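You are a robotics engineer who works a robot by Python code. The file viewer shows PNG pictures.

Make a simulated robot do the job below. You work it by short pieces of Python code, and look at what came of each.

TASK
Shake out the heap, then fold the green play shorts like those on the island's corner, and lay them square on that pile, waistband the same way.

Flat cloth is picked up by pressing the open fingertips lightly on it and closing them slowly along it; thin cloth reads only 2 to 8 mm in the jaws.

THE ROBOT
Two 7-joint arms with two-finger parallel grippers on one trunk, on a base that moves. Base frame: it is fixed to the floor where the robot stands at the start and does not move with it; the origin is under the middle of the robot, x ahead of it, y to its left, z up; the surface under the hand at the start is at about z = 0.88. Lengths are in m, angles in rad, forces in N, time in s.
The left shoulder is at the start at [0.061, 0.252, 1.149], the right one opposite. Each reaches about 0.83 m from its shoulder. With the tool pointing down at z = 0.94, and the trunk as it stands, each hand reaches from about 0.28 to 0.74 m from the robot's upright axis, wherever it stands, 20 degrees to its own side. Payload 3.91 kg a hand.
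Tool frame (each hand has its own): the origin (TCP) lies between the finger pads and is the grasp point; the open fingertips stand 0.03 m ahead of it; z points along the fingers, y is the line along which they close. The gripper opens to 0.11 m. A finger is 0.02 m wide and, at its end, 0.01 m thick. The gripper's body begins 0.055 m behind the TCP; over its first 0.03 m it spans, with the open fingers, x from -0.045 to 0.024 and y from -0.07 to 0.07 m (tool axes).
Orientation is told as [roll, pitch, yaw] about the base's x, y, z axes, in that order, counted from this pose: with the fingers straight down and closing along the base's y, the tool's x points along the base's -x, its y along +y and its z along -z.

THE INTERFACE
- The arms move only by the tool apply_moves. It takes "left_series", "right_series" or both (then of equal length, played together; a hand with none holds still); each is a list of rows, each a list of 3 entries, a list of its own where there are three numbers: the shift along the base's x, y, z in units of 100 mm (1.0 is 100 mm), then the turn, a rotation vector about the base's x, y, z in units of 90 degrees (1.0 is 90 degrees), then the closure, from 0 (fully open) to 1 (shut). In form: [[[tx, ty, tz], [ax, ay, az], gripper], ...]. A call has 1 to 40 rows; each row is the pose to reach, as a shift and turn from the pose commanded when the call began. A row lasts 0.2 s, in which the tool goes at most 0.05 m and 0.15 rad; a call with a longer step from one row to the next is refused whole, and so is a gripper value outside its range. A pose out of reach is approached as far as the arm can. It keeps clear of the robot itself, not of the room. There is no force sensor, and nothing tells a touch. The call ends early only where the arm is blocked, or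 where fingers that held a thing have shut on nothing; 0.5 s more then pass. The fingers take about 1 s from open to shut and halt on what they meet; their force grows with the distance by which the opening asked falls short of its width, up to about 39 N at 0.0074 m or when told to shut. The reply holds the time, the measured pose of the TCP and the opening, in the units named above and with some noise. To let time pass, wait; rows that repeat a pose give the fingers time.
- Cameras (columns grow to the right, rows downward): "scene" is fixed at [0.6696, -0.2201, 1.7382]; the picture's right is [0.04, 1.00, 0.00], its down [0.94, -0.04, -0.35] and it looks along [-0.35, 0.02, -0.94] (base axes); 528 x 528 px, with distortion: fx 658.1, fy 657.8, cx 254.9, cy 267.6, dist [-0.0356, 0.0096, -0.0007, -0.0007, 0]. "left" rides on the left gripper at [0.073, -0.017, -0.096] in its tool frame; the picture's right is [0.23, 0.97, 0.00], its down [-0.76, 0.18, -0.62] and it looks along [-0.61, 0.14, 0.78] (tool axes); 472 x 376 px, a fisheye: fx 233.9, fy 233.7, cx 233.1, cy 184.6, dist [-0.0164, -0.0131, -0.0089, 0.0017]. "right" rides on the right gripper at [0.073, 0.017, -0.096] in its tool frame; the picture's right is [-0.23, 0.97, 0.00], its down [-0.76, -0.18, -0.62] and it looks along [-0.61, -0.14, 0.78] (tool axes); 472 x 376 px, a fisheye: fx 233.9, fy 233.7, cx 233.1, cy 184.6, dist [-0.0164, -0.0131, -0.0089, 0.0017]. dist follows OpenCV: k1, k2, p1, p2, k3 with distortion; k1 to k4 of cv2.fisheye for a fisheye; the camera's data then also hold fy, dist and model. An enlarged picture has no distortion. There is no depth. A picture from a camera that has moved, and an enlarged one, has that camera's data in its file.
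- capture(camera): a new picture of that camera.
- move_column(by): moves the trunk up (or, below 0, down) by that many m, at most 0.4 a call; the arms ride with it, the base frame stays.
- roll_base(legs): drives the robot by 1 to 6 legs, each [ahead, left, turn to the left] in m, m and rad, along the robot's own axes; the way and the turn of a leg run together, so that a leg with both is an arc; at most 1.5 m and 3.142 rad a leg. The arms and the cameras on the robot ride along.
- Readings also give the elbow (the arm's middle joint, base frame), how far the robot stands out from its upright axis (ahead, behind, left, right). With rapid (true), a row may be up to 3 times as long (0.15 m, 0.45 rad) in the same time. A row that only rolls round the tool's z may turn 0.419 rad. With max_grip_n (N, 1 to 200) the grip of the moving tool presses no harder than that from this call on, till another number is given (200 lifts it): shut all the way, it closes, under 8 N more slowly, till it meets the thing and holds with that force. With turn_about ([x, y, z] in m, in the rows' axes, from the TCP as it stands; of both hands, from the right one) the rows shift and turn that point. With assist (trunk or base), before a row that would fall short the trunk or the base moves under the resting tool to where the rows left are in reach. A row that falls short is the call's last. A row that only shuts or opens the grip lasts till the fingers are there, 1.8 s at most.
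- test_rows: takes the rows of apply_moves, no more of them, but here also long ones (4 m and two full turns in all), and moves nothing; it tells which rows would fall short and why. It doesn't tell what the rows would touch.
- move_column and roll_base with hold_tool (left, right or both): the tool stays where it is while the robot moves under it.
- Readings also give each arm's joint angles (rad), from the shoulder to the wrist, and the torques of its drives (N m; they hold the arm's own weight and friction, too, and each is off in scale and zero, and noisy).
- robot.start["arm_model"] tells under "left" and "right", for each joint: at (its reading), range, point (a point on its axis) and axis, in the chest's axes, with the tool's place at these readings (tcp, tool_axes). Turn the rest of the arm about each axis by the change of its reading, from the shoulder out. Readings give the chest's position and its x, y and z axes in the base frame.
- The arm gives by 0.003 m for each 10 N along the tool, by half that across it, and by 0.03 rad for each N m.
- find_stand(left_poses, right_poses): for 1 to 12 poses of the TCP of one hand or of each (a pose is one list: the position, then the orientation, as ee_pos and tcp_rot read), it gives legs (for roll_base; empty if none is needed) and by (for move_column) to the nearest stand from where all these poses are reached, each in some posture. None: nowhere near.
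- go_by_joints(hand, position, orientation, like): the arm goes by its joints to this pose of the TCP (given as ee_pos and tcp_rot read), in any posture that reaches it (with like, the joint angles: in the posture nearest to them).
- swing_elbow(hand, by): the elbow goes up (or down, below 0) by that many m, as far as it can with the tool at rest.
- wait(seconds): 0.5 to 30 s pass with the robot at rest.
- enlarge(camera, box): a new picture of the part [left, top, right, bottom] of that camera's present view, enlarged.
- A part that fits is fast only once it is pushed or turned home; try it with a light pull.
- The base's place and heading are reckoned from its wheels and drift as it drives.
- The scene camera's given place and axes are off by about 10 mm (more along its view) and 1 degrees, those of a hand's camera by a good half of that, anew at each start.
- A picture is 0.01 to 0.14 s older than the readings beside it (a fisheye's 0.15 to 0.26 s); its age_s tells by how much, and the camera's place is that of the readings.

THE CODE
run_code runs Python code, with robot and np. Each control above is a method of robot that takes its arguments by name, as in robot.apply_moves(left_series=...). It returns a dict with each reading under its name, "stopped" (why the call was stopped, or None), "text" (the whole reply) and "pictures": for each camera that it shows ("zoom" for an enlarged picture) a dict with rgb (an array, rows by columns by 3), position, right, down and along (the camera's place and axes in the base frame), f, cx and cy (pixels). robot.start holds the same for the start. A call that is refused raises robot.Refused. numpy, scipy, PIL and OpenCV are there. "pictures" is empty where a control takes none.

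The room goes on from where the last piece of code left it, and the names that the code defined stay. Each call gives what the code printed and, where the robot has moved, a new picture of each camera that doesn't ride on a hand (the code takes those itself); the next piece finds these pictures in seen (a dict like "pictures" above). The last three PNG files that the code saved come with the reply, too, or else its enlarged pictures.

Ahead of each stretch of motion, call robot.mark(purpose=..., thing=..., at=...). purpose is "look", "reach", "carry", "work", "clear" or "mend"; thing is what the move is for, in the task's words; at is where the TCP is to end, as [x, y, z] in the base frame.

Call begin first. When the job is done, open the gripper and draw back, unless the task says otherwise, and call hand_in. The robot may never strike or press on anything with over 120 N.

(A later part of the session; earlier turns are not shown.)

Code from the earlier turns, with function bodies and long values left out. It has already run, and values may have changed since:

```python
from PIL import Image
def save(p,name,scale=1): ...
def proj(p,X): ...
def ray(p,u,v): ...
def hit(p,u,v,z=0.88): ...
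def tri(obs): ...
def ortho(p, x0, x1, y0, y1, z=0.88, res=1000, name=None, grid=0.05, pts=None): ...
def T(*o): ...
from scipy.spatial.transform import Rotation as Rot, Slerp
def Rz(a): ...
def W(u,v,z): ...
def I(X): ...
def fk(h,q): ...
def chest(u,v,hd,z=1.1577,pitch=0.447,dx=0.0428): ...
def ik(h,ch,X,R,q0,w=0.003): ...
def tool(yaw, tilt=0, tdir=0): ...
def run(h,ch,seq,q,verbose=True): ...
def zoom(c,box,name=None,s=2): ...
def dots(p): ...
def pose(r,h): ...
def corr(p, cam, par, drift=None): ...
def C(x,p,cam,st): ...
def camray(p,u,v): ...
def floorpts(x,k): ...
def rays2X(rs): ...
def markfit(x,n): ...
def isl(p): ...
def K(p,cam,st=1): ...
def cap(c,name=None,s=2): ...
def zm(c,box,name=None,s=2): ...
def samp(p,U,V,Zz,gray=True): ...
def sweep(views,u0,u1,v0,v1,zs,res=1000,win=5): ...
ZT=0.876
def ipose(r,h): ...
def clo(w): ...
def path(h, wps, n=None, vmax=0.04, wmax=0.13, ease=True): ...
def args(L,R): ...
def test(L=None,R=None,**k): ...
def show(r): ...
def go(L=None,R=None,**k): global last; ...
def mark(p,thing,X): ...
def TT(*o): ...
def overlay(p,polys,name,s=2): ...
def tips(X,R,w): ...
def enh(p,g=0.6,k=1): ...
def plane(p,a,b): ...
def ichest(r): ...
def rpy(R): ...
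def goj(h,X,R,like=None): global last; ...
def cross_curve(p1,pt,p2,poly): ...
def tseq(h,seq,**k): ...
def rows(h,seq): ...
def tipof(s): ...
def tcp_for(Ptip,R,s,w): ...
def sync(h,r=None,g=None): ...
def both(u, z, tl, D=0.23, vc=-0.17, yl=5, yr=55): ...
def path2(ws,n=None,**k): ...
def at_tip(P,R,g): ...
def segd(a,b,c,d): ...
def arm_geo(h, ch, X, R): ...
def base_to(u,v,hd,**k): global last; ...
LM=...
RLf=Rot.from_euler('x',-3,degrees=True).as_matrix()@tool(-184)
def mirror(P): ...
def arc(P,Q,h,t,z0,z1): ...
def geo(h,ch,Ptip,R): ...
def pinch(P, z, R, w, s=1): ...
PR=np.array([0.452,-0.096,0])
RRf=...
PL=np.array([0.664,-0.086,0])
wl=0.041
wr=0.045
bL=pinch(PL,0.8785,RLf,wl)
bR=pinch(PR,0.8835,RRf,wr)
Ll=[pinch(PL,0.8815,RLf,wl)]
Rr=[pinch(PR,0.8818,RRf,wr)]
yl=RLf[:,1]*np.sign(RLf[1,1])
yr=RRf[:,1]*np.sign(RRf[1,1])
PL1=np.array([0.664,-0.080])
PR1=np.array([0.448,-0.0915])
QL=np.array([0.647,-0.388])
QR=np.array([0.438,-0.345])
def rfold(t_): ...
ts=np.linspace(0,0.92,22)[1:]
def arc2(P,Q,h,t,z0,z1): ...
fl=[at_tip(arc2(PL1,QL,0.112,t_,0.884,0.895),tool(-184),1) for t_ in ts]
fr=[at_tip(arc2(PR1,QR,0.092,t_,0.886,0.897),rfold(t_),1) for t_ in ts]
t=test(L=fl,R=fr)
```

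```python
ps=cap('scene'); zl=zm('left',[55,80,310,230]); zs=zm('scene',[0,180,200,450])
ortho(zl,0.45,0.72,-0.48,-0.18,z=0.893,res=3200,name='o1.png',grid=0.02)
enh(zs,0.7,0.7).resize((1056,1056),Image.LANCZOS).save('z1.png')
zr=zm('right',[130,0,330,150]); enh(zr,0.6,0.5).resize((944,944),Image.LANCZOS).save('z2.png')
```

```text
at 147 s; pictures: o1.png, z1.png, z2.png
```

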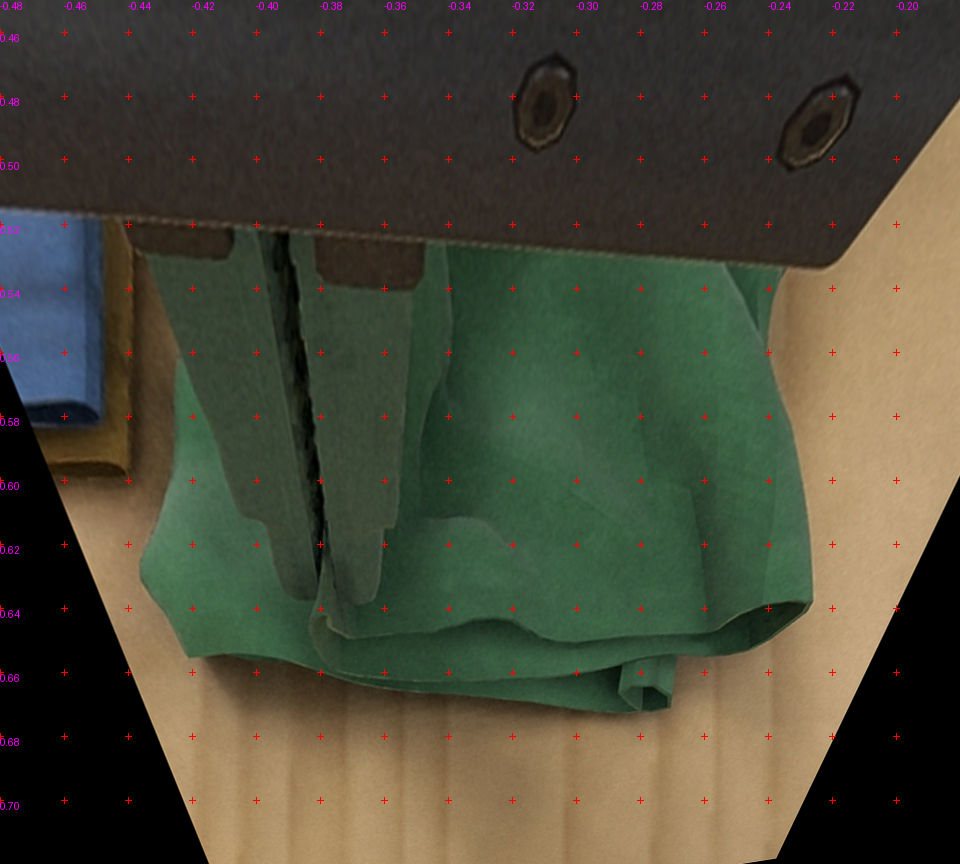

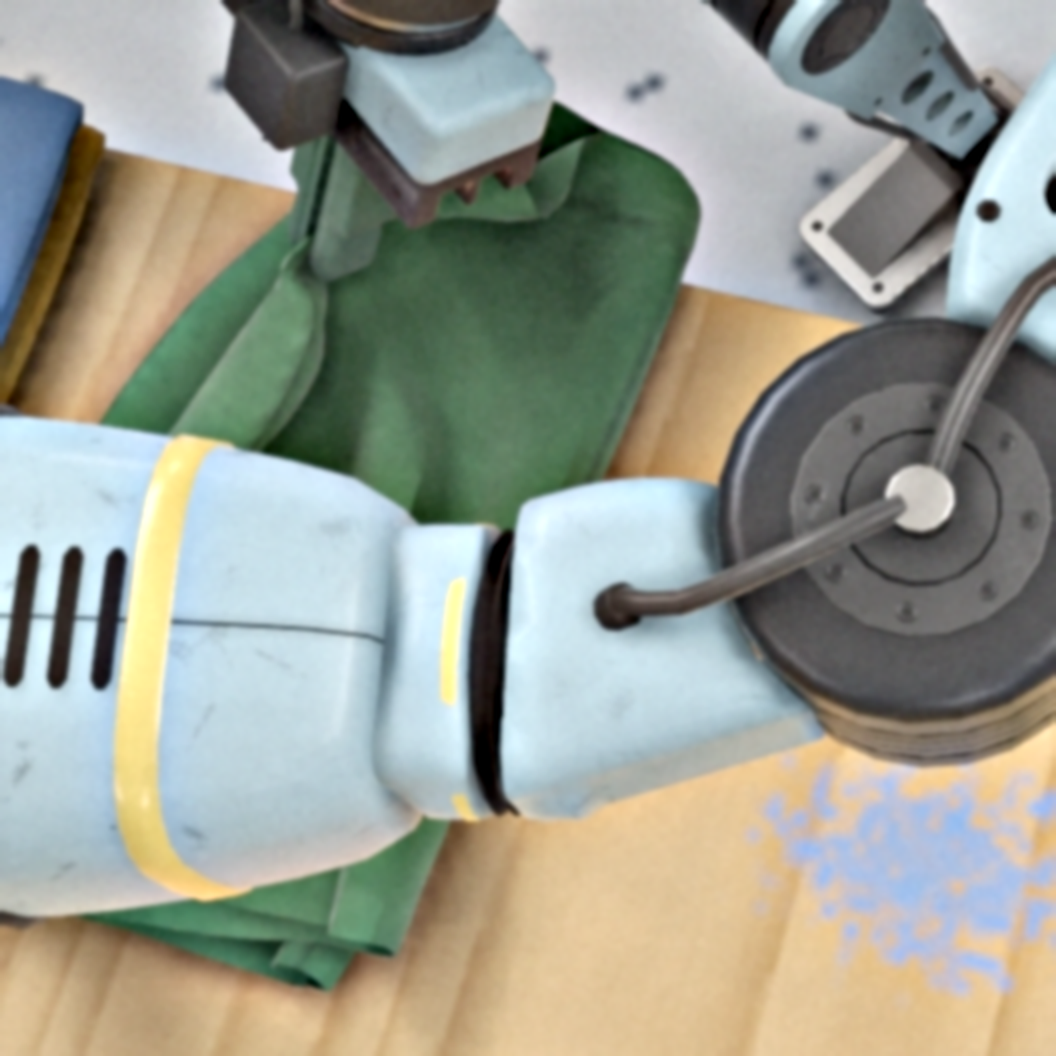

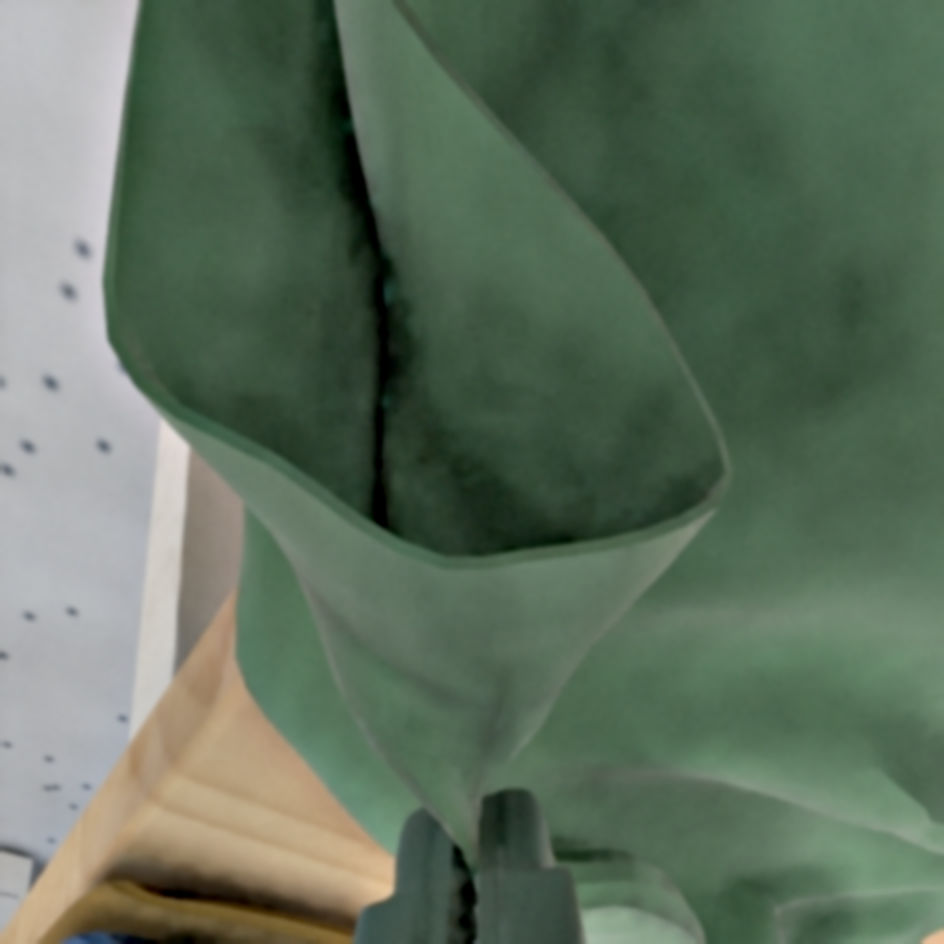

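```python
def Rx(d): return Rot.from_euler('x',d,degrees=True).as_matrix()
RLe=Rx(12)@tool(-184); RRe=Rx(22)@tool(-38,24,-38)
print(RLe[:,2],RRe[:,2])
EL=np.array([0.650,-0.397,0.896]); ER=np.array([0.438,-0.349,0.895])
Ll=path('left',[at_tip(EL,RLe,1)],n=6); Rr=path('right',[at_tip(ER,RRe,1)],n=6)
for ww in (0.012,0.024,0.03):
    for S_,E_,R_ in ((Ll,EL,RLe),(Rr,ER,RRe)):
        y=R_[:,1]*np.sign(R_[1,1]); y=y.copy(); y[2]=0
        S_.append(at_tip(E_-y*ww/2+[0,0,ww*0.3],R_,clo(ww)))
t=test(L=Ll,R=Rr)
if 'every row' in t['text']:
    mark('work','green play shorts: fold leg onto leg',Ll[-1][0])
    r=go(L=Ll,R=Rr); pl=cap('left','left.png'); pr=cap('right','right.png'); zs=zm('scene',[0,180,200,450]); enh(zs,0.7,0.7).resize((1056,1056),Image.LANCZOS).save('z1.png')
```

```text
[ 0.          0.20791169 -0.9781476 ] [ 0.32051285  0.11004211 -0.94083062]
every row is in reach
left pos [ 0.6486 -0.4173  0.9349] d(mm) [-0.3  0.6  0.6] rot err [ 0.005  0.008 -0.003] w 0.0304 q [1.977, -0.026, -1.599, 0.607, 1.487, -1.719, -2.079] tq [22.4, -0.98, 5.89, 0.84, -0.11, -0.14, -0.13] elb [ 0.49 -0.19  1.13]
right pos [ 0.419  -0.3634  0.9325] d(mm) [-0.2 -0.1  0.3] rot err [0.004 0.    0.003] w 0.0295 q [1.812, 0.325, -1.491, 2.047, 1.141, -1.443, 1.927] tq [16.48, -0.95, 6.68, 1.84, -0.1, 0.04, 0.08] elb [ 0.22 -0.66  1.08]
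t 149.6 stopped None chest [ 0.085 -0.208  1.158]
["left joints allow a turn about the tool's z of: [0.873, -5.061]", "right joints allow a turn about the tool's z of: [1.396, -5.061]"]
at 150 s; pictures: scene, left.png, right.png, z1.png
```

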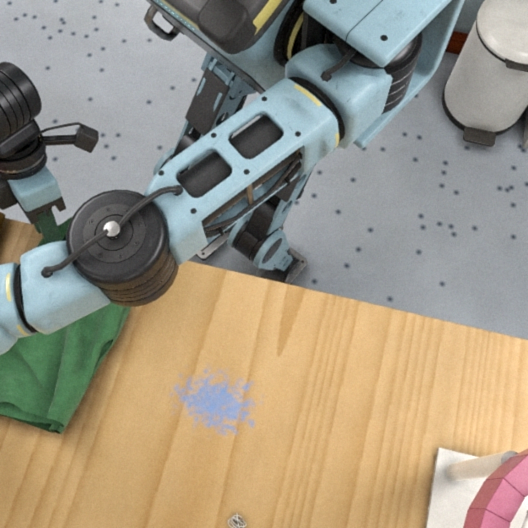

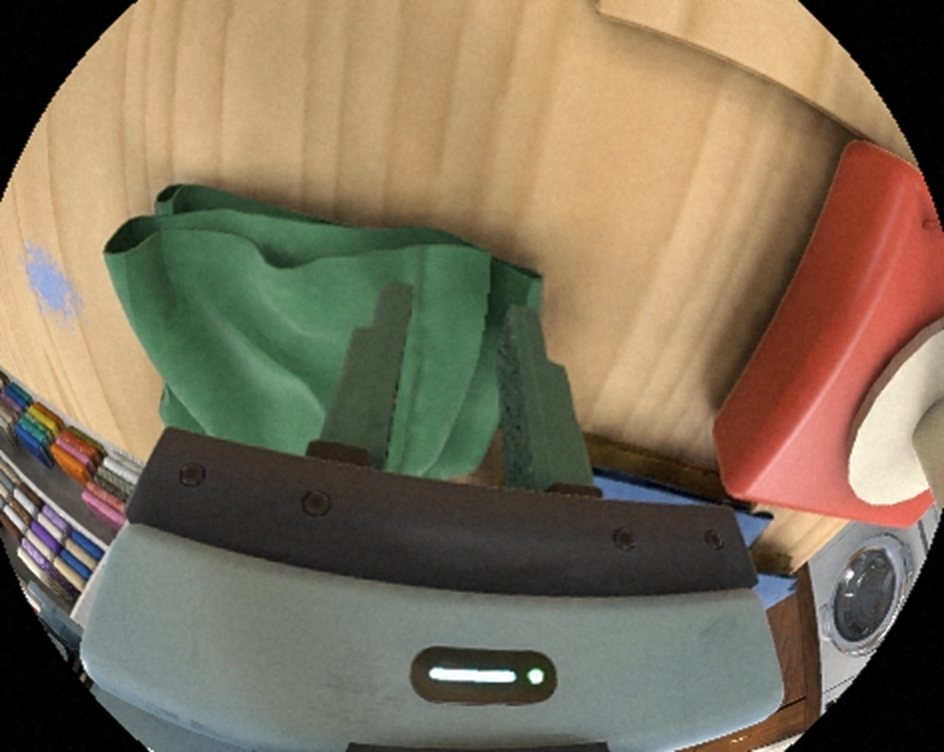

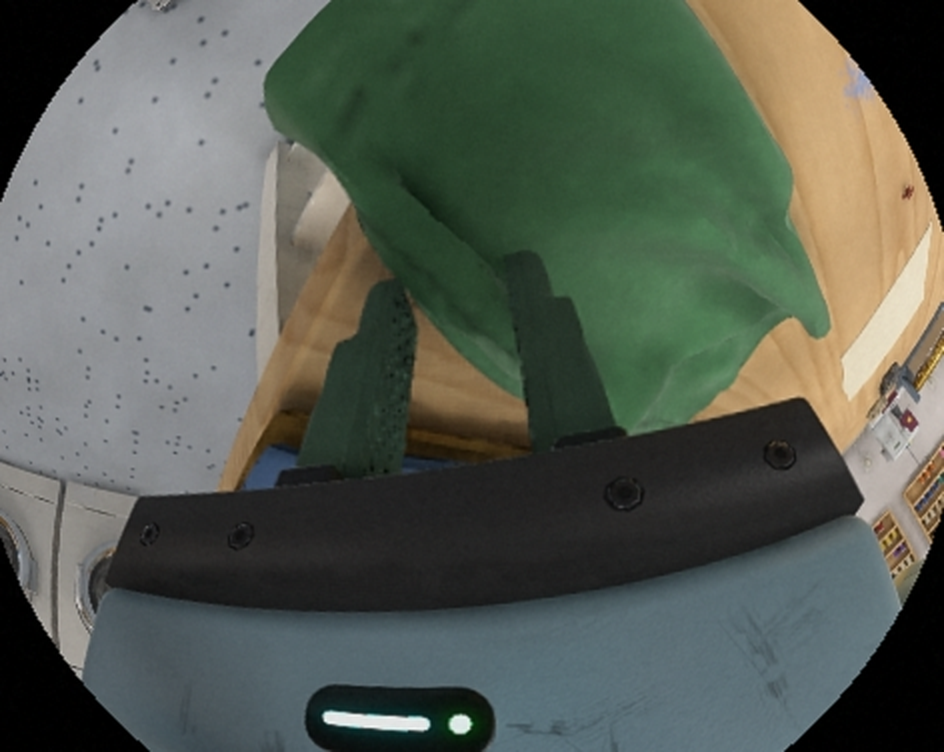

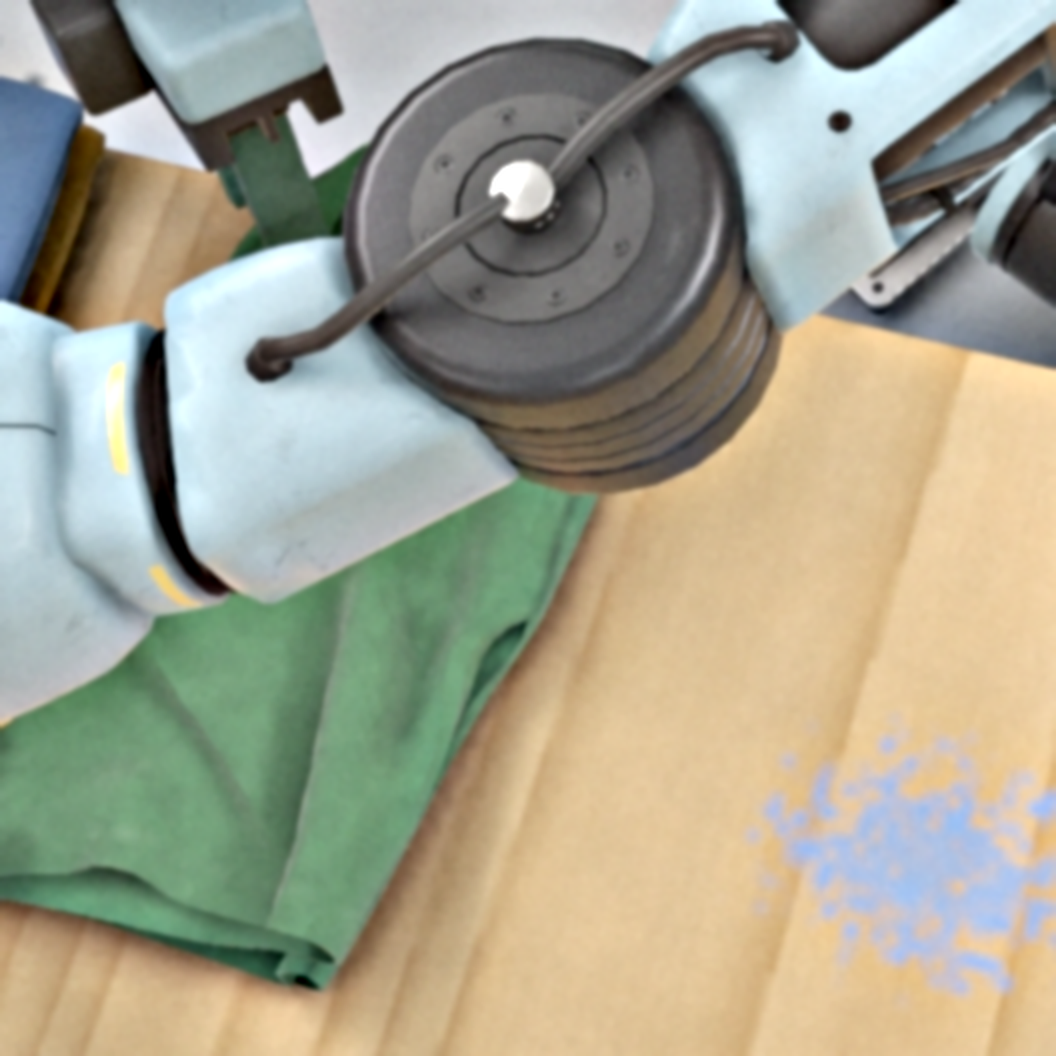

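```python
Ll=path('left',[at_tip((0.648,-0.418,0.95),RLe,clo(0.03)),((0.593,-0.237,1.13),tool(-119),clo(0.05))],n=13)
Rr=path('right',[at_tip((0.425,-0.368,0.95),RRe,clo(0.03)),((0.415,-0.42,1.10),tool(5),clo(0.06))],n=13)
t=test(L=Ll,R=Rr)
if 'every row' in t['text']:
    mark('clear','green play shorts',Ll[-1][0])
    r=go(L=Ll,R=Rr); pl3=cap('left'); pr3=cap('right')
    mark('reach','waistband of the green play shorts',(0.37,-0.32,1.10))
    r=base_to(-0.065,-0.30,0)
    pl=cap('left','left.png'); pr=cap('right','right.png'); ps=cap('scene')
```

```text
every row is in reach
left pos [ 0.5923 -0.237   1.1302] d(mm) [-0.7 -0.   0.2] rot err [-0.002  0.001 -0.003] w 0.0493 q [2.349, 0.733, -1.517, 1.679, 1.854, -1.813, -0.586] tq [16.56, -3.17, 8.41, -0.95, 0.09, -0.14, -0.15] elb [0.54 0.06 1.24]
right pos [ 0.415  -0.4202  1.1005] d(mm) [ 0.  -0.2  0.5] rot err [ 0.002  0.    -0.002] w 0.0598 q [2.234, 0.3, -1.4, 1.74, 1.819, -1.763, 0.89] tq [17.42, 0.25, 6.6, -1.96, 0.07, -0.13, 0.06] elb [ 0.22 -0.65  1.22]
t 153.2 stopped None chest [ 0.085 -0.208  1.158]
["left joints allow a turn about the tool's z of: [2.443, -3.665]", "right joints allow a turn about the tool's z of: [2.443, -3.84]"]
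left pos [ 0.4381 -0.0883  1.1306] d(mm) [0. 0. 0.] rot err [-0.002  0.002 -0.005] w 0.0493 q [2.349, 0.731, -1.517, 1.677, 1.855, -1.813, -0.588] tq [16.89, -3.57, 8.62, -1.29, 0.01, -0.03, -0.17] elb [0.26 0.15 1.24]
right pos [ 0.3682 -0.3338  1.1005] d(mm) [0. 0. 0.] rot err [ 0.003 -0.001 -0.004] w 0.0598 q [2.234, 0.3, -1.398, 1.742, 1.819, -1.763, 0.892] tq [17.53, 0.15, 6.43, -2.42, 0.11, -0.17, 0.0] elb [ 0.31 -0.63  1.22]
t 155.4 stopped None chest [-0.022 -0.302  1.158]
[-0.1478, -0.2716, -0.303] [-0.065 -0.302  0.   ] None
at 155 s; pictures: scene, left.png, right.png
```

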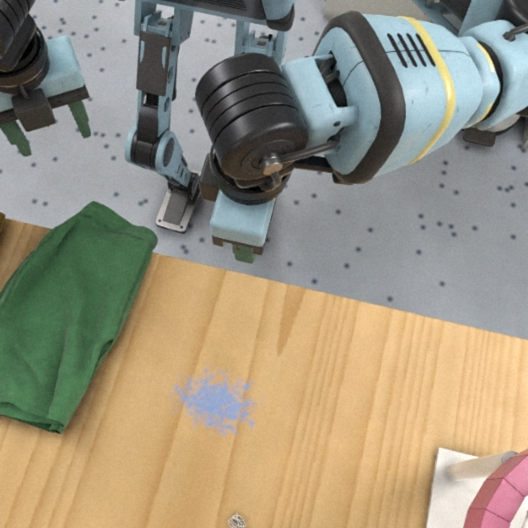

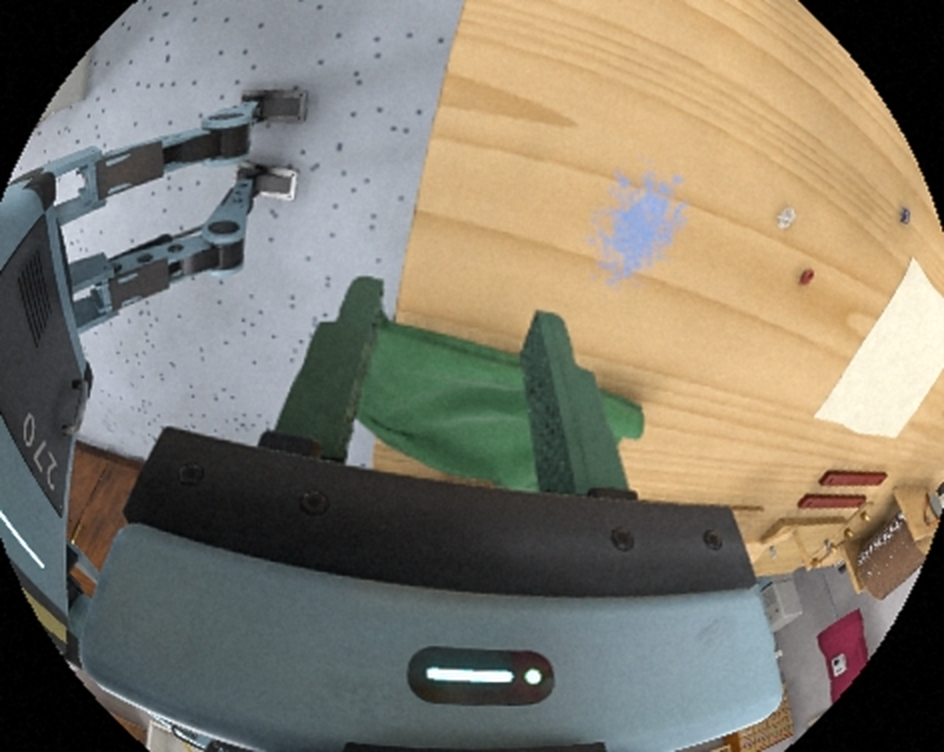

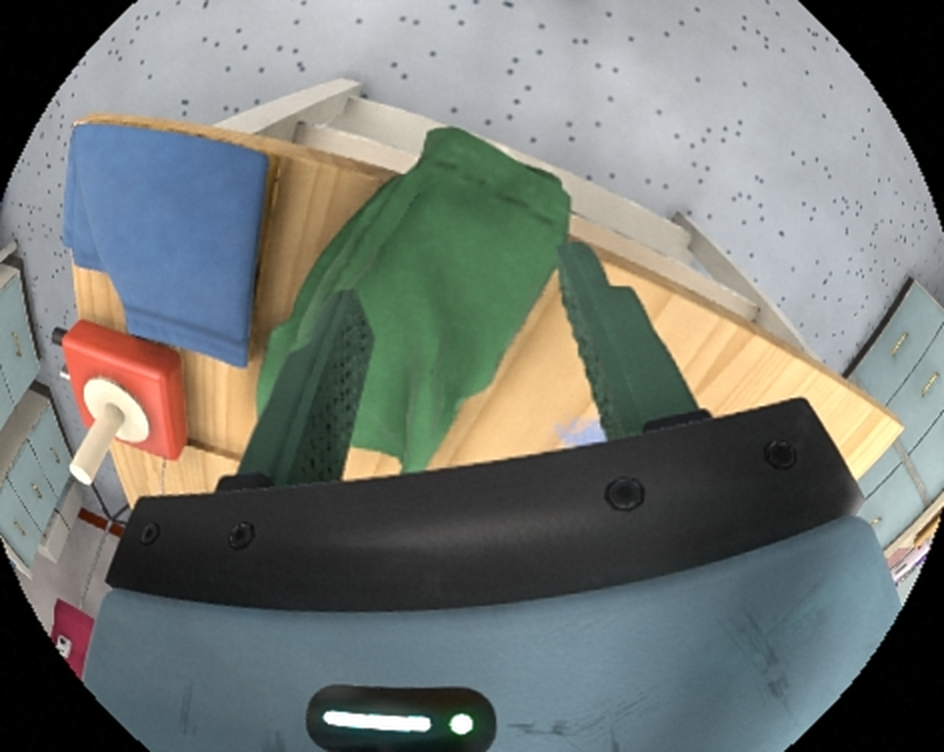

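```python
zs=zm('scene',[0,180,200,450]); zr=zm('right',[185,50,305,170]); zl=zm('left',[165,145,235,235])
enh(zs,0.75,0.7).resize((1056,1056),Image.LANCZOS).save('z1.png'); enh(zr,0.7,0.7).resize((944,944),Image.LANCZOS).save('z2.png')
ortho(pl3,0.32,0.72,-0.50,-0.15,z=0.888,res=2400,name='o1.png',grid=0.02)
for nm,p,u,v in [('white',pl,786,217),('w1',pr,246,366),('w2',pr,129,332),('h1',pr,76,266)]:
    print(nm,np.round((hit(p,u/2-.25,v/2-.25,LM[nm][2])-LM[nm])*1000,1))
print('edge R',[np.round(hit(pr,u/2,v/2,ZT),4) for u,v in [(300,160),(385,177),(620,262),(760,335)]])
print('edge L',[np.round(hit(pl,u/2,v/2,ZT),4) for u,v in [(462,10),(430,150),(400,300)]])
```

```text
white [ 3.8 -8.2  0. ]
w1 [-4.4 -1.8  0. ]
w2 [ 0.3 -0.2  0. ]
h1 [2.2 0.  0. ]
edge R [array([ 0.4065, -0.4398,  0.876 ]), array([ 0.4025, -0.3773,  0.876 ]), array([ 0.4028, -0.1911,  0.876 ]), array([ 0.4077, -0.0152,  0.876 ])]
edge L [array([0.4119, 0.0276, 0.876 ]), array([ 0.4115, -0.0852,  0.876 ]), array([ 0.409 , -0.2211,  0.876 ])]
at 155 s; pictures: z1.png, z2.png, o1.png
```

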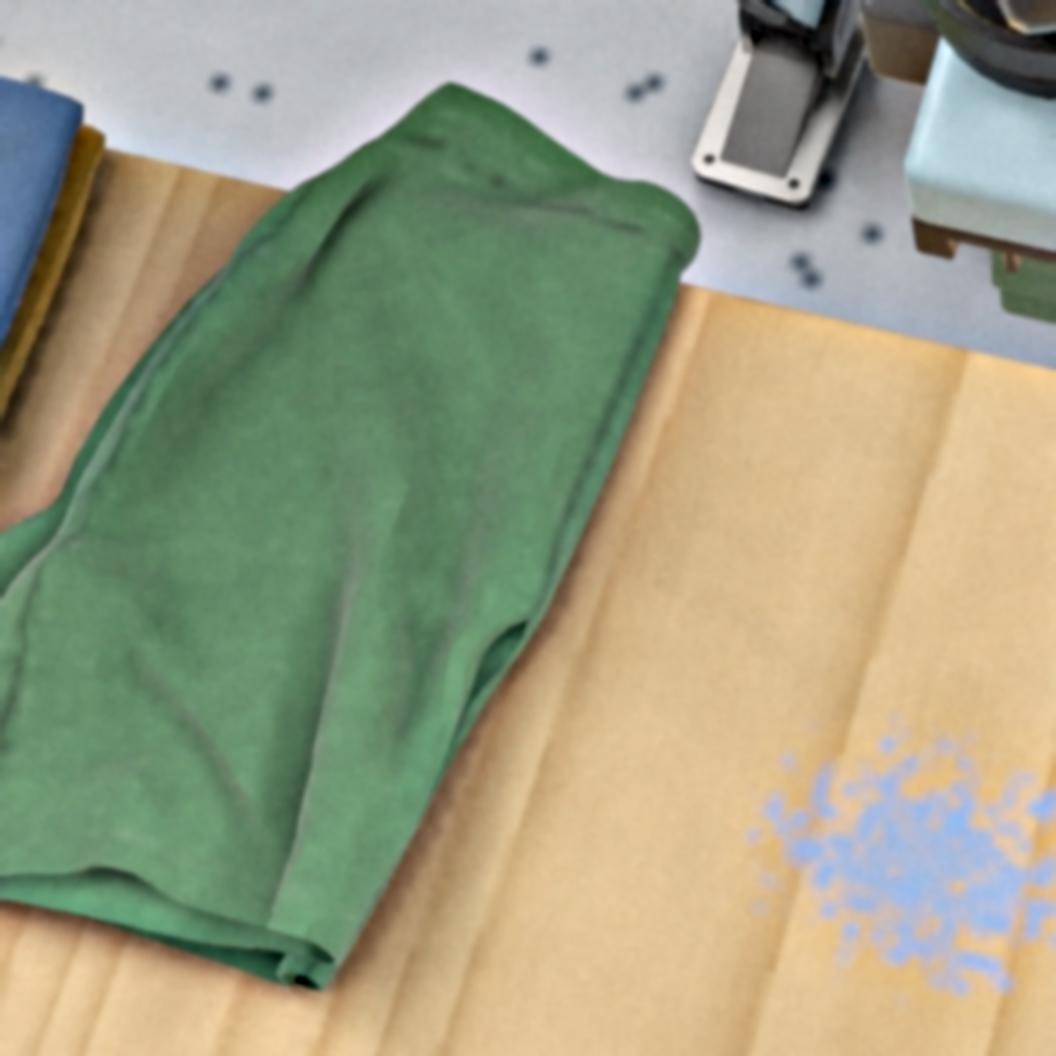

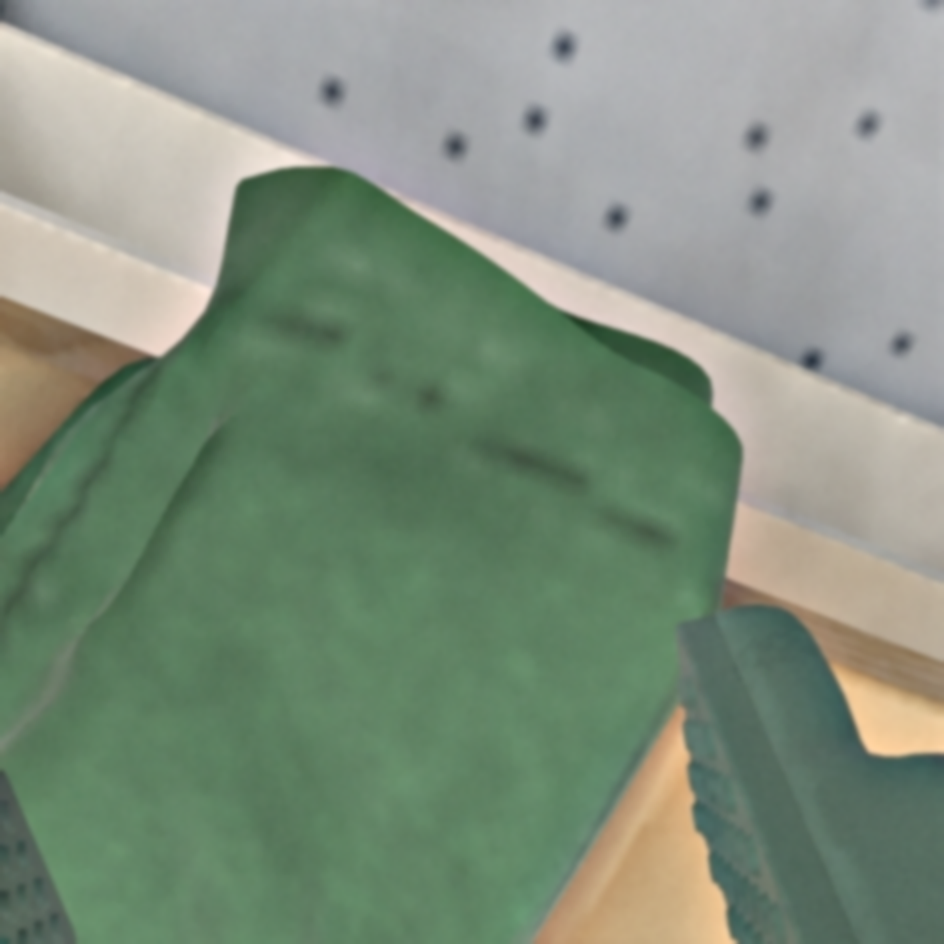

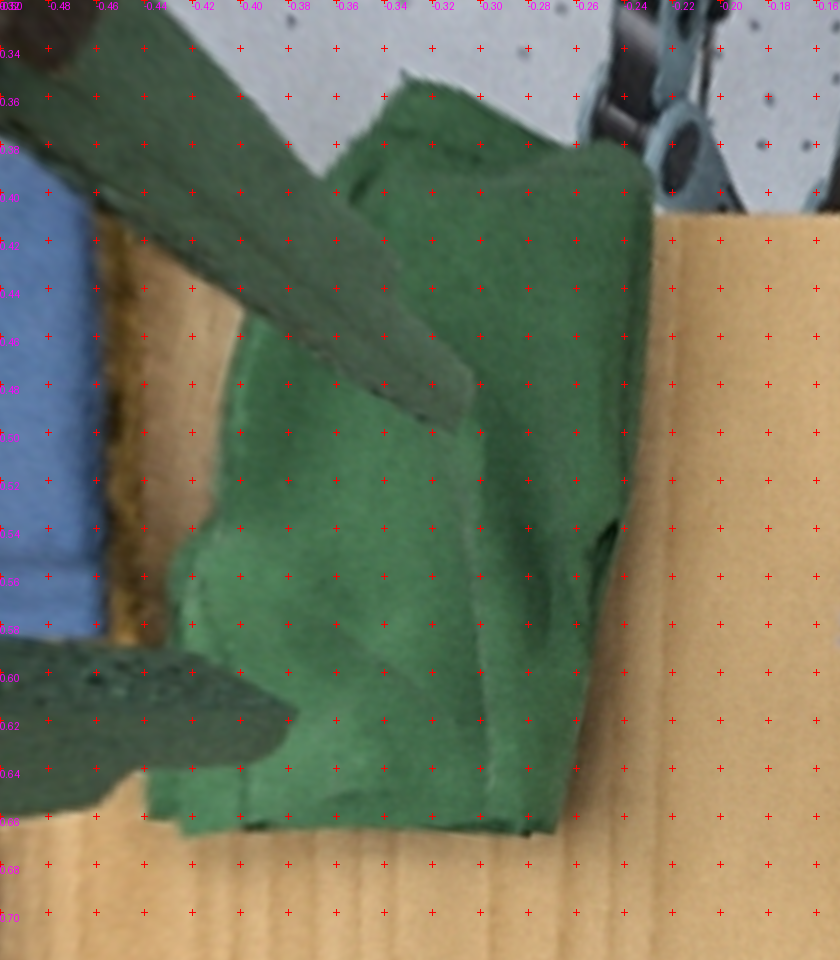

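```python
for tl,hd_,u0 in [(85,-5,0.335),(75,-5,0.335),(65,-5,0.335),(75,10,0.335),(55,-5,0.34)]:
    Rg=tool(90+hd_,tl,hd_)
    Rr=path('right',[at_tip((0.345,-0.30,0.99),tool(55,tl*0.5,hd_),clo(0.08)),at_tip((u0,-0.287,0.872),Rg,clo(0.08))],wmax=0.14)
    print(tl,hd_,len(Rr),end=' '); test(R=Rr+[at_tip((0.395,-0.29,0.872),Rg,0.3)])
```

```text
85 -5 15 right hand would fall short: row 11, 12, 13, 14, 15, 16 (row 11: the arm would meet the robot's body; short by 0.008 m and 0.052 rad; another posture of the arm reaches the last pose; with assist the robot looks for a place from which the rows are in reach)
75 -5 14 right hand would fall short: row 12, 13, 14, 15 (row 12: the arm would meet the robot's body; short by 0.007 m and 0.035 rad; another posture of the arm reaches the last pose; with assist the robot looks for a place from which the rows are in reach)
65 -5 13 every row is in reach
75 10 16 every row is in reach
55 -5 12 every row is in reach
at 155 s; pictures: scene
```

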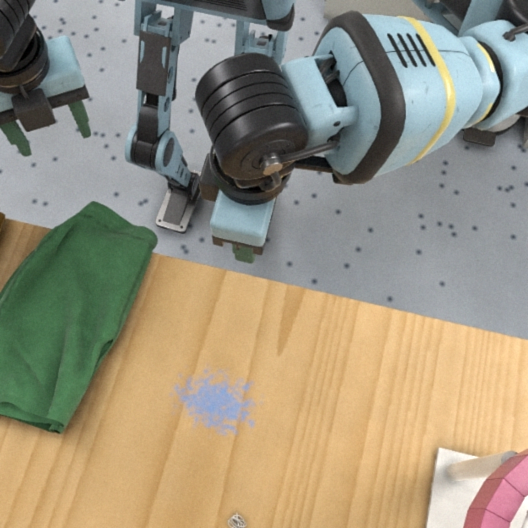

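```python
Rg=tool(90,68,0)
Rr=path('right',[at_tip((0.345,-0.305,0.99),tool(55,34,0),clo(0.075)),at_tip((0.335,-0.292,0.878),Rg,clo(0.075))],wmax=0.14)
t=test(R=Rr+[at_tip((0.40,-0.29,0.865),Rg,0.3)])
if 'every row' in t['text']:
    mark('reach','waistband of the green play shorts',at_tip((0.40,-0.29,0.88),Rg,0)[0])
    r=go(R=Rr); pr=cap('right','right.png'); zr=zm('right',[140,40,330,230]); enh(zr,0.6,0.5).resize((944,944),Image.LANCZOS).save('z2.png')
    zl=zm('left',[150,130,240,230]); enh(zl,0.6,0.5).resize((944,944),Image.LANCZOS).save('z1.png')
```

```text
every row is in reach
left pos [ 0.4382 -0.0879  1.1305] d(mm) [ 0.1  0.4 -0.1] rot err [-0.002  0.002 -0.005] w 0.0493 q [2.354, 0.733, -1.525, 1.677, 1.857, -1.81, -0.59] tq [16.05, -2.29, 8.51, -0.72, -0.05, 0.09, -0.18] elb [0.25 0.15 1.24]
right pos [ 0.3077 -0.2918  0.8899] d(mm) [0.5 0.2 0.7] rot err [0.002 0.002 0.002] w 0.0735 q [2.091, -0.253, -2.292, 2.173, 0.536, -1.963, 1.04] tq [12.3, -0.39, 4.23, 0.89, -0.48, -1.3, 0.03] elb [ 0.31 -0.45  1.15]
t 158.7 stopped None chest [-0.022 -0.302  1.158]
["right joints allow a turn about the tool's z of: [1.92, 0.0]"]
at 159 s; pictures: scene, right.png, z2.png, z1.png
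```

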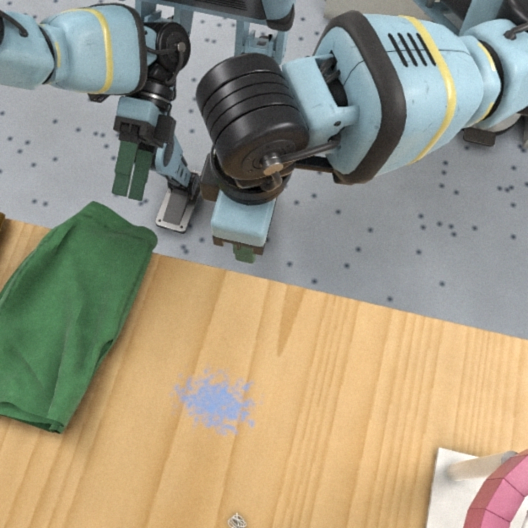

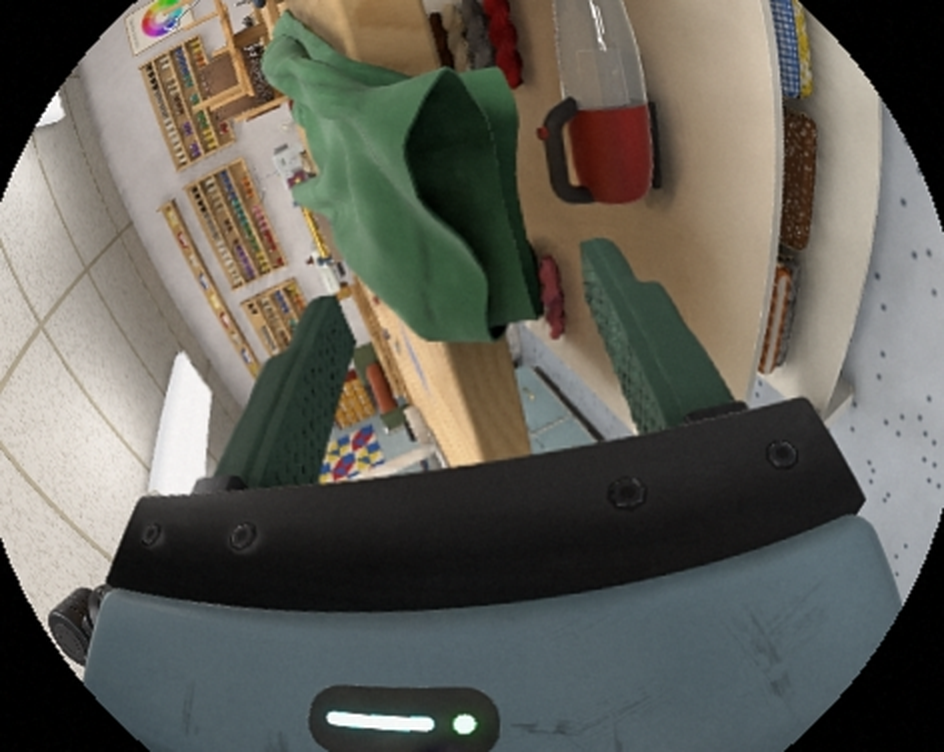

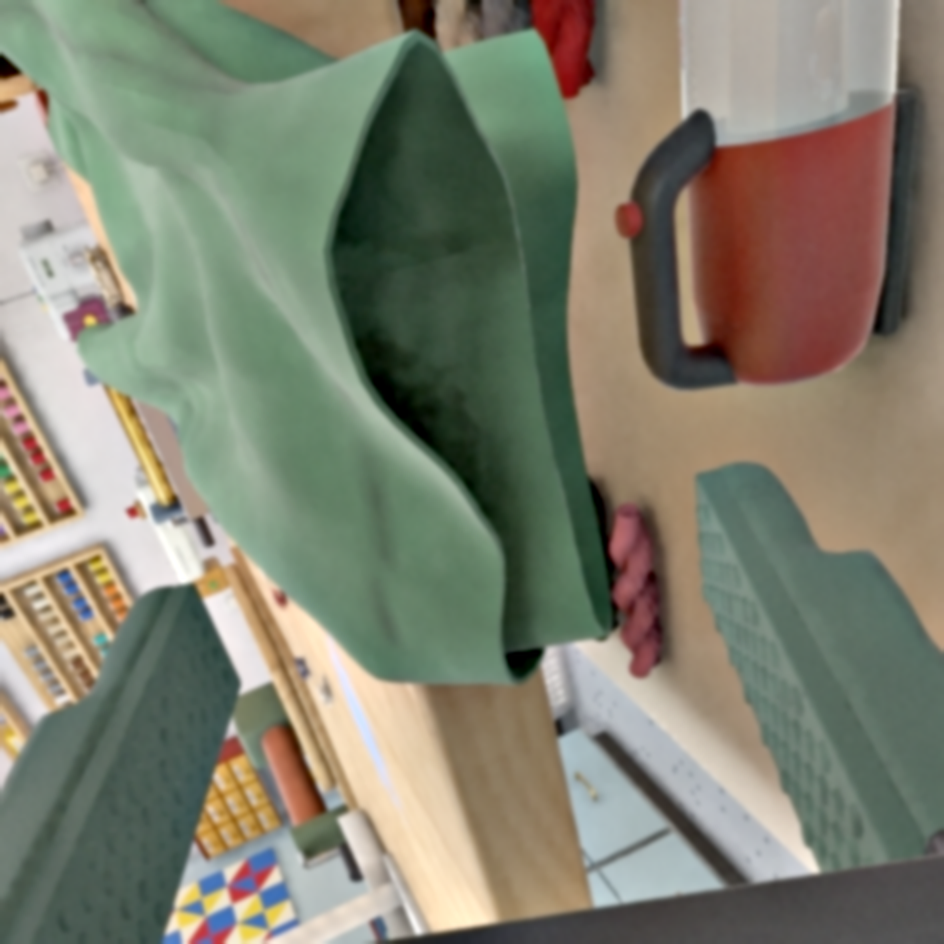

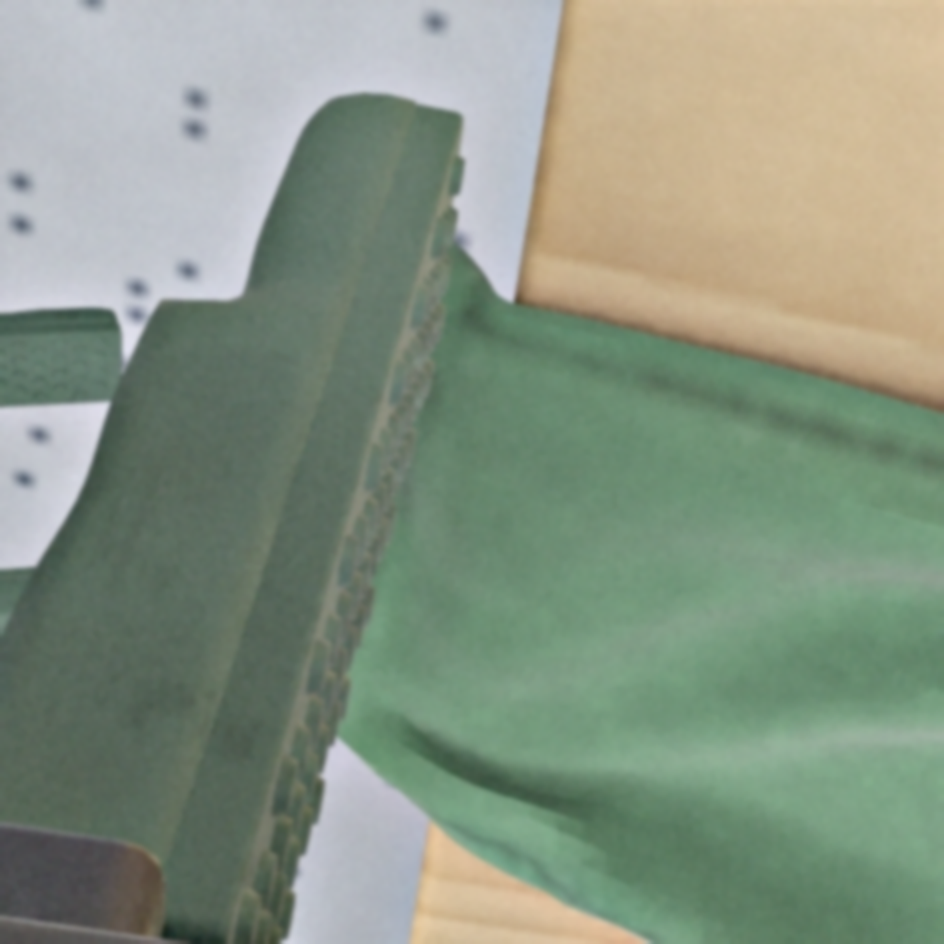

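```python
def hitu(p,a,b,u):
    d=ray(p,a/2-.25,b/2-.25); return p['position']+d*(u-p['position'][0])/d[0]
for nm,pts in [('lowest',[(535,32),(577,180),(570,330),(600,500),(610,630)]),('2nd',[(450,65),(505,190),(535,370),(600,635)]),('top',[(415,35),(328,255),(375,400),(500,550),(505,675)])]:
    for u in (0.365,0.38,0.395): print(nm,u,[tuple(np.round(hitu(zr,a,b,u)[1:],3)) for a,b in pts])
for a,b in [(430,690),(490,900)]: print('top edge',np.round(hit(zr,a/2,b/2,ZT),4),np.round(hitu(zr,a,b,0.408),4))
for a,b in [(545,690),(590,900)]: print('under edge',np.round(hitu(zr,a,b,0.408),4))
print('top layer',TT((zr,328,255),(zs,452,85)),TT((zr,505,675),(zs,698,235)))
```

```text
lowest 0.365 [(np.float64(-0.352), np.float64(0.839)), (np.float64(-0.332), np.float64(0.835)), (np.float64(-0.311), np.float64(0.84)), (np.float64(-0.28), np.float64(0.839)), (np.float64(-0.251), np.float64(0.841))]
lowest 0.38 [(np.float64(-0.351), np.float64(0.832)), (np.float64(-0.329), np.float64(0.828)), (np.float64(-0.306), np.float64(0.833)), (np.float64(-0.271), np.float64(0.832)), (np.float64(-0.24), np.float64(0.834))]
lowest 0.395 [(np.float64(-0.35), np.float64(0.825)), (np.float64(-0.327), np.float64(0.82)), (np.float64(-0.301), np.float64(0.826)), (np.float64(-0.263), np.float64(0.825)), (np.float64(-0.228), np.float64(0.827))]
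2nd 0.365 [(np.float64(-0.351), np.float64(0.852)), (np.float64(-0.334), np.float64(0.847)), (np.float64(-0.307), np.float64(0.847)), (np.float64(-0.25), np.float64(0.843))]
2nd 0.38 [(np.float64(-0.35), np.float64(0.846)), (np.float64(-0.331), np.float64(0.841)), (np.float64(-0.302), np.float64(0.841)), (np.float64(-0.239), np.float64(0.836))]
2nd 0.395 [(np.float64(-0.349), np.float64(0.841)), (np.float64(-0.329), np.float64(0.835)), (np.float64(-0.296), np.float64(0.835)), (np.float64(-0.228), np.float64(0.83))]
top 0.365 [(np.float64(-0.355), np.float64(0.856)), (np.float64(-0.333), np.float64(0.876)), (np.float64(-0.312), np.float64(0.876)), (np.float64(-0.278), np.float64(0.86)), (np.float64(-0.251), np.float64(0.865))]
top 0.38 [(np.float64(-0.355), np.float64(0.851)), (np.float64(-0.331), np.float64(0.873)), (np.float64(-0.307), np.float64(0.872)), (np.float64(-0.269), np.float64(0.855)), (np.float64(-0.24), np.float64(0.861))]
top 0.395 [(np.float64(-0.354), np.float64(0.846)), (np.float64(-0.328), np.float64(0.87)), (np.float64(-0.302), np.float64(0.869)), (np.float64(-0.261), np.float64(0.851)), (np.float64(-0.229), np.float64(0.856))]
top edge [ 0.3906 -0.2364  0.876 ] [ 0.408  -0.2242  0.8728]
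top edge [ 0.3981 -0.1527  0.876 ] [ 0.408  -0.1416  0.8743]
under edge [ 0.408  -0.209   0.8424]
under edge [ 0.408  -0.1201  0.8422]
top layer (array([ 0.3533, -0.3362,  0.8791]), [array([-1.6, -2.6]), array([1. , 0.1])]) (array([ 0.3831, -0.2373,  0.8598]), [array([0.1, 0.1]), array([-0.1,  0. ])])
at 159 s; pictures: none, as the robot has not moved
```

```python
VG=-0.292
def low(u,z,w,R=Rg,v=VG):
    n=R[:,1]*np.sign(R[2,1]); return (np.array([u,v,z])+n*w/2-R[:,2]*0.03,R,clo(w))
app=path('right',[low(0.362,0.814,0.10),low(0.411,0.812,0.10)],n=6)
scoop=[low(0.411,0.819,0.096),low(0.403,0.825,0.090),low(0.396,0.831,0.083),low(0.390,0.839,0.076),low(0.386,0.849,0.066),low(0.383,0.860,0.055),low(0.382,0.870,0.044),low(0.384,0.878,0.034)]
t=test(R=app+scoop)
if 'every row' in t['text']:
    r=go(R=app); zr=zm('right',[140,40,350,230]); enh(zr,0.6,0.5).resize((944,944),Image.LANCZOS).save('z2.png')
```

```text
every row is in reach
left pos [ 0.4383 -0.0879  1.1304] d(mm) [ 0.2  0.4 -0.2] rot err [-0.002  0.002 -0.005] w 0.0493 q [2.356, 0.733, -1.524, 1.677, 1.859, -1.812, -0.59] tq [16.14, -3.58, 8.85, -1.15, 0.04, 0.02, -0.19] elb [0.25 0.15 1.24]
right pos [ 0.402  -0.2921  0.8698] d(mm) [ 0.1 -0.1  0.2] rot err [ 0.    -0.     0.002] w 0.0995 q [2.096, -0.131, -2.334, 1.953, 0.407, -1.686, 0.895] tq [16.16, 0.22, 4.51, 0.32, -0.58, -1.12, 0.03] elb [ 0.32 -0.49  1.15]
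t 160.3 stopped None chest [-0.022 -0.302  1.158]
["right joints allow a turn about the tool's z of: [3.84, -0.524]"]
at 160 s; pictures: scene, z2.png
```

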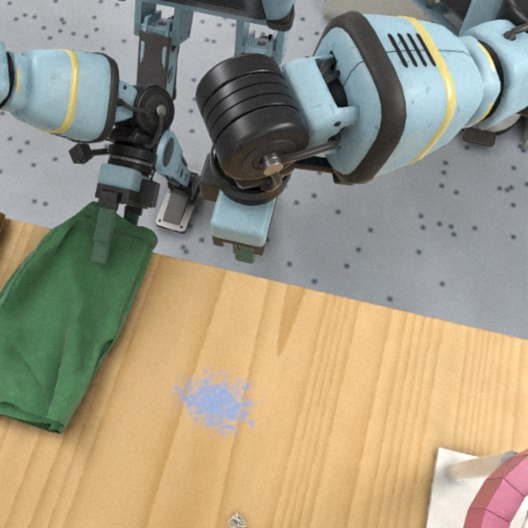

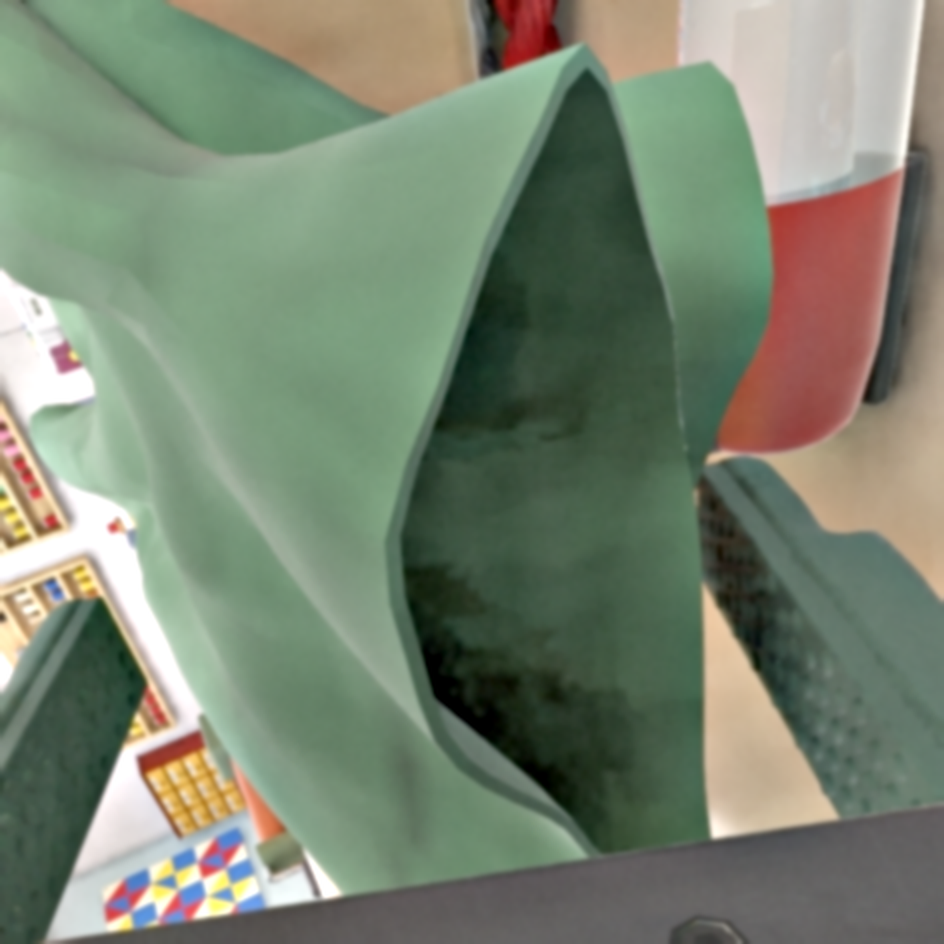

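```python
poly=[(500,68),(512,85),(519,120),(516,165),(519,200),(530,245),(538,275),(541,310)]
for pt in [(712,63),(772,270),(750,370),(715,450),(700,480)]: print(pt,cross_curve(zr,pt,pr,poly))
poly2=[(465,75),(488,125),(496,190),(507,255),(535,315)]
for pt in [(665,290),(690,480),(705,700)]: print('2nd',pt,cross_curve(zr,pt,pr,poly2))
```

```text
(712, 63) (array([ 0.3977, -0.3518,  0.8218]), np.float64(5.6))
(772, 270) (array([ 0.3824, -0.3356,  0.8266]), np.float64(0.2))
(750, 370) (array([ 0.3866, -0.3249,  0.8252]), np.float64(0.1))
(715, 450) (array([ 0.3918, -0.3143,  0.8254]), np.float64(0.2))
(700, 480) (array([ 0.3952, -0.3091,  0.8249]), np.float64(0.1))
2nd (665, 290) (array([ 0.3756, -0.3396,  0.8436]), np.float64(2.2))
2nd (690, 480) (array([ 0.3701, -0.3249,  0.8453]), np.float64(0.6))
2nd (705, 700) (array([ 0.3608, -0.3082,  0.8509]), np.float64(0.8))
at 160 s; pictures: none, as the robot has not moved
```

```python
scoop=[low(0.416,0.814,0.10),low(0.415,0.819,0.096),low(0.407,0.822,0.094),low(0.398,0.827,0.088),low(0.390,0.835,0.080),low(0.384,0.847,0.068),low(0.380,0.860,0.055),low(0.380,0.871,0.044),low(0.383,0.879,0.034)]
r=go(R=scoop); zr=zm('right',[140,40,350,230]); enh(zr,0.6,0.5).resize((944,944),Image.LANCZOS).save('z2.png')
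```

```text
left pos [ 0.4382 -0.088   1.1303] d(mm) [ 0.1  0.3 -0.3] rot err [-0.002  0.002 -0.005] w 0.0493 q [2.354, 0.733, -1.524, 1.677, 1.859, -1.81, -0.59] tq [16.97, -3.0, 8.88, -1.18, 0.0, -0.06, -0.09] elb [0.25 0.15 1.24]
right pos [ 0.3614 -0.2918  0.9062] d(mm) [-0.2  0.2  0.2] rot err [ 0.001  0.003 -0.004] w 0.0338 q [2.143, -0.136, -2.246, 2.11, 0.483, -1.826, 0.904] tq [15.04, 0.55, 5.11, 0.72, -0.48, -1.24, -0.03] elb [ 0.32 -0.49  1.17]
t 162.6 stopped None chest [-0.022 -0.302  1.158]
["right joints allow a turn about the tool's z of: [3.84, -0.349]"]
at 163 s; pictures: scene, z2.png
```

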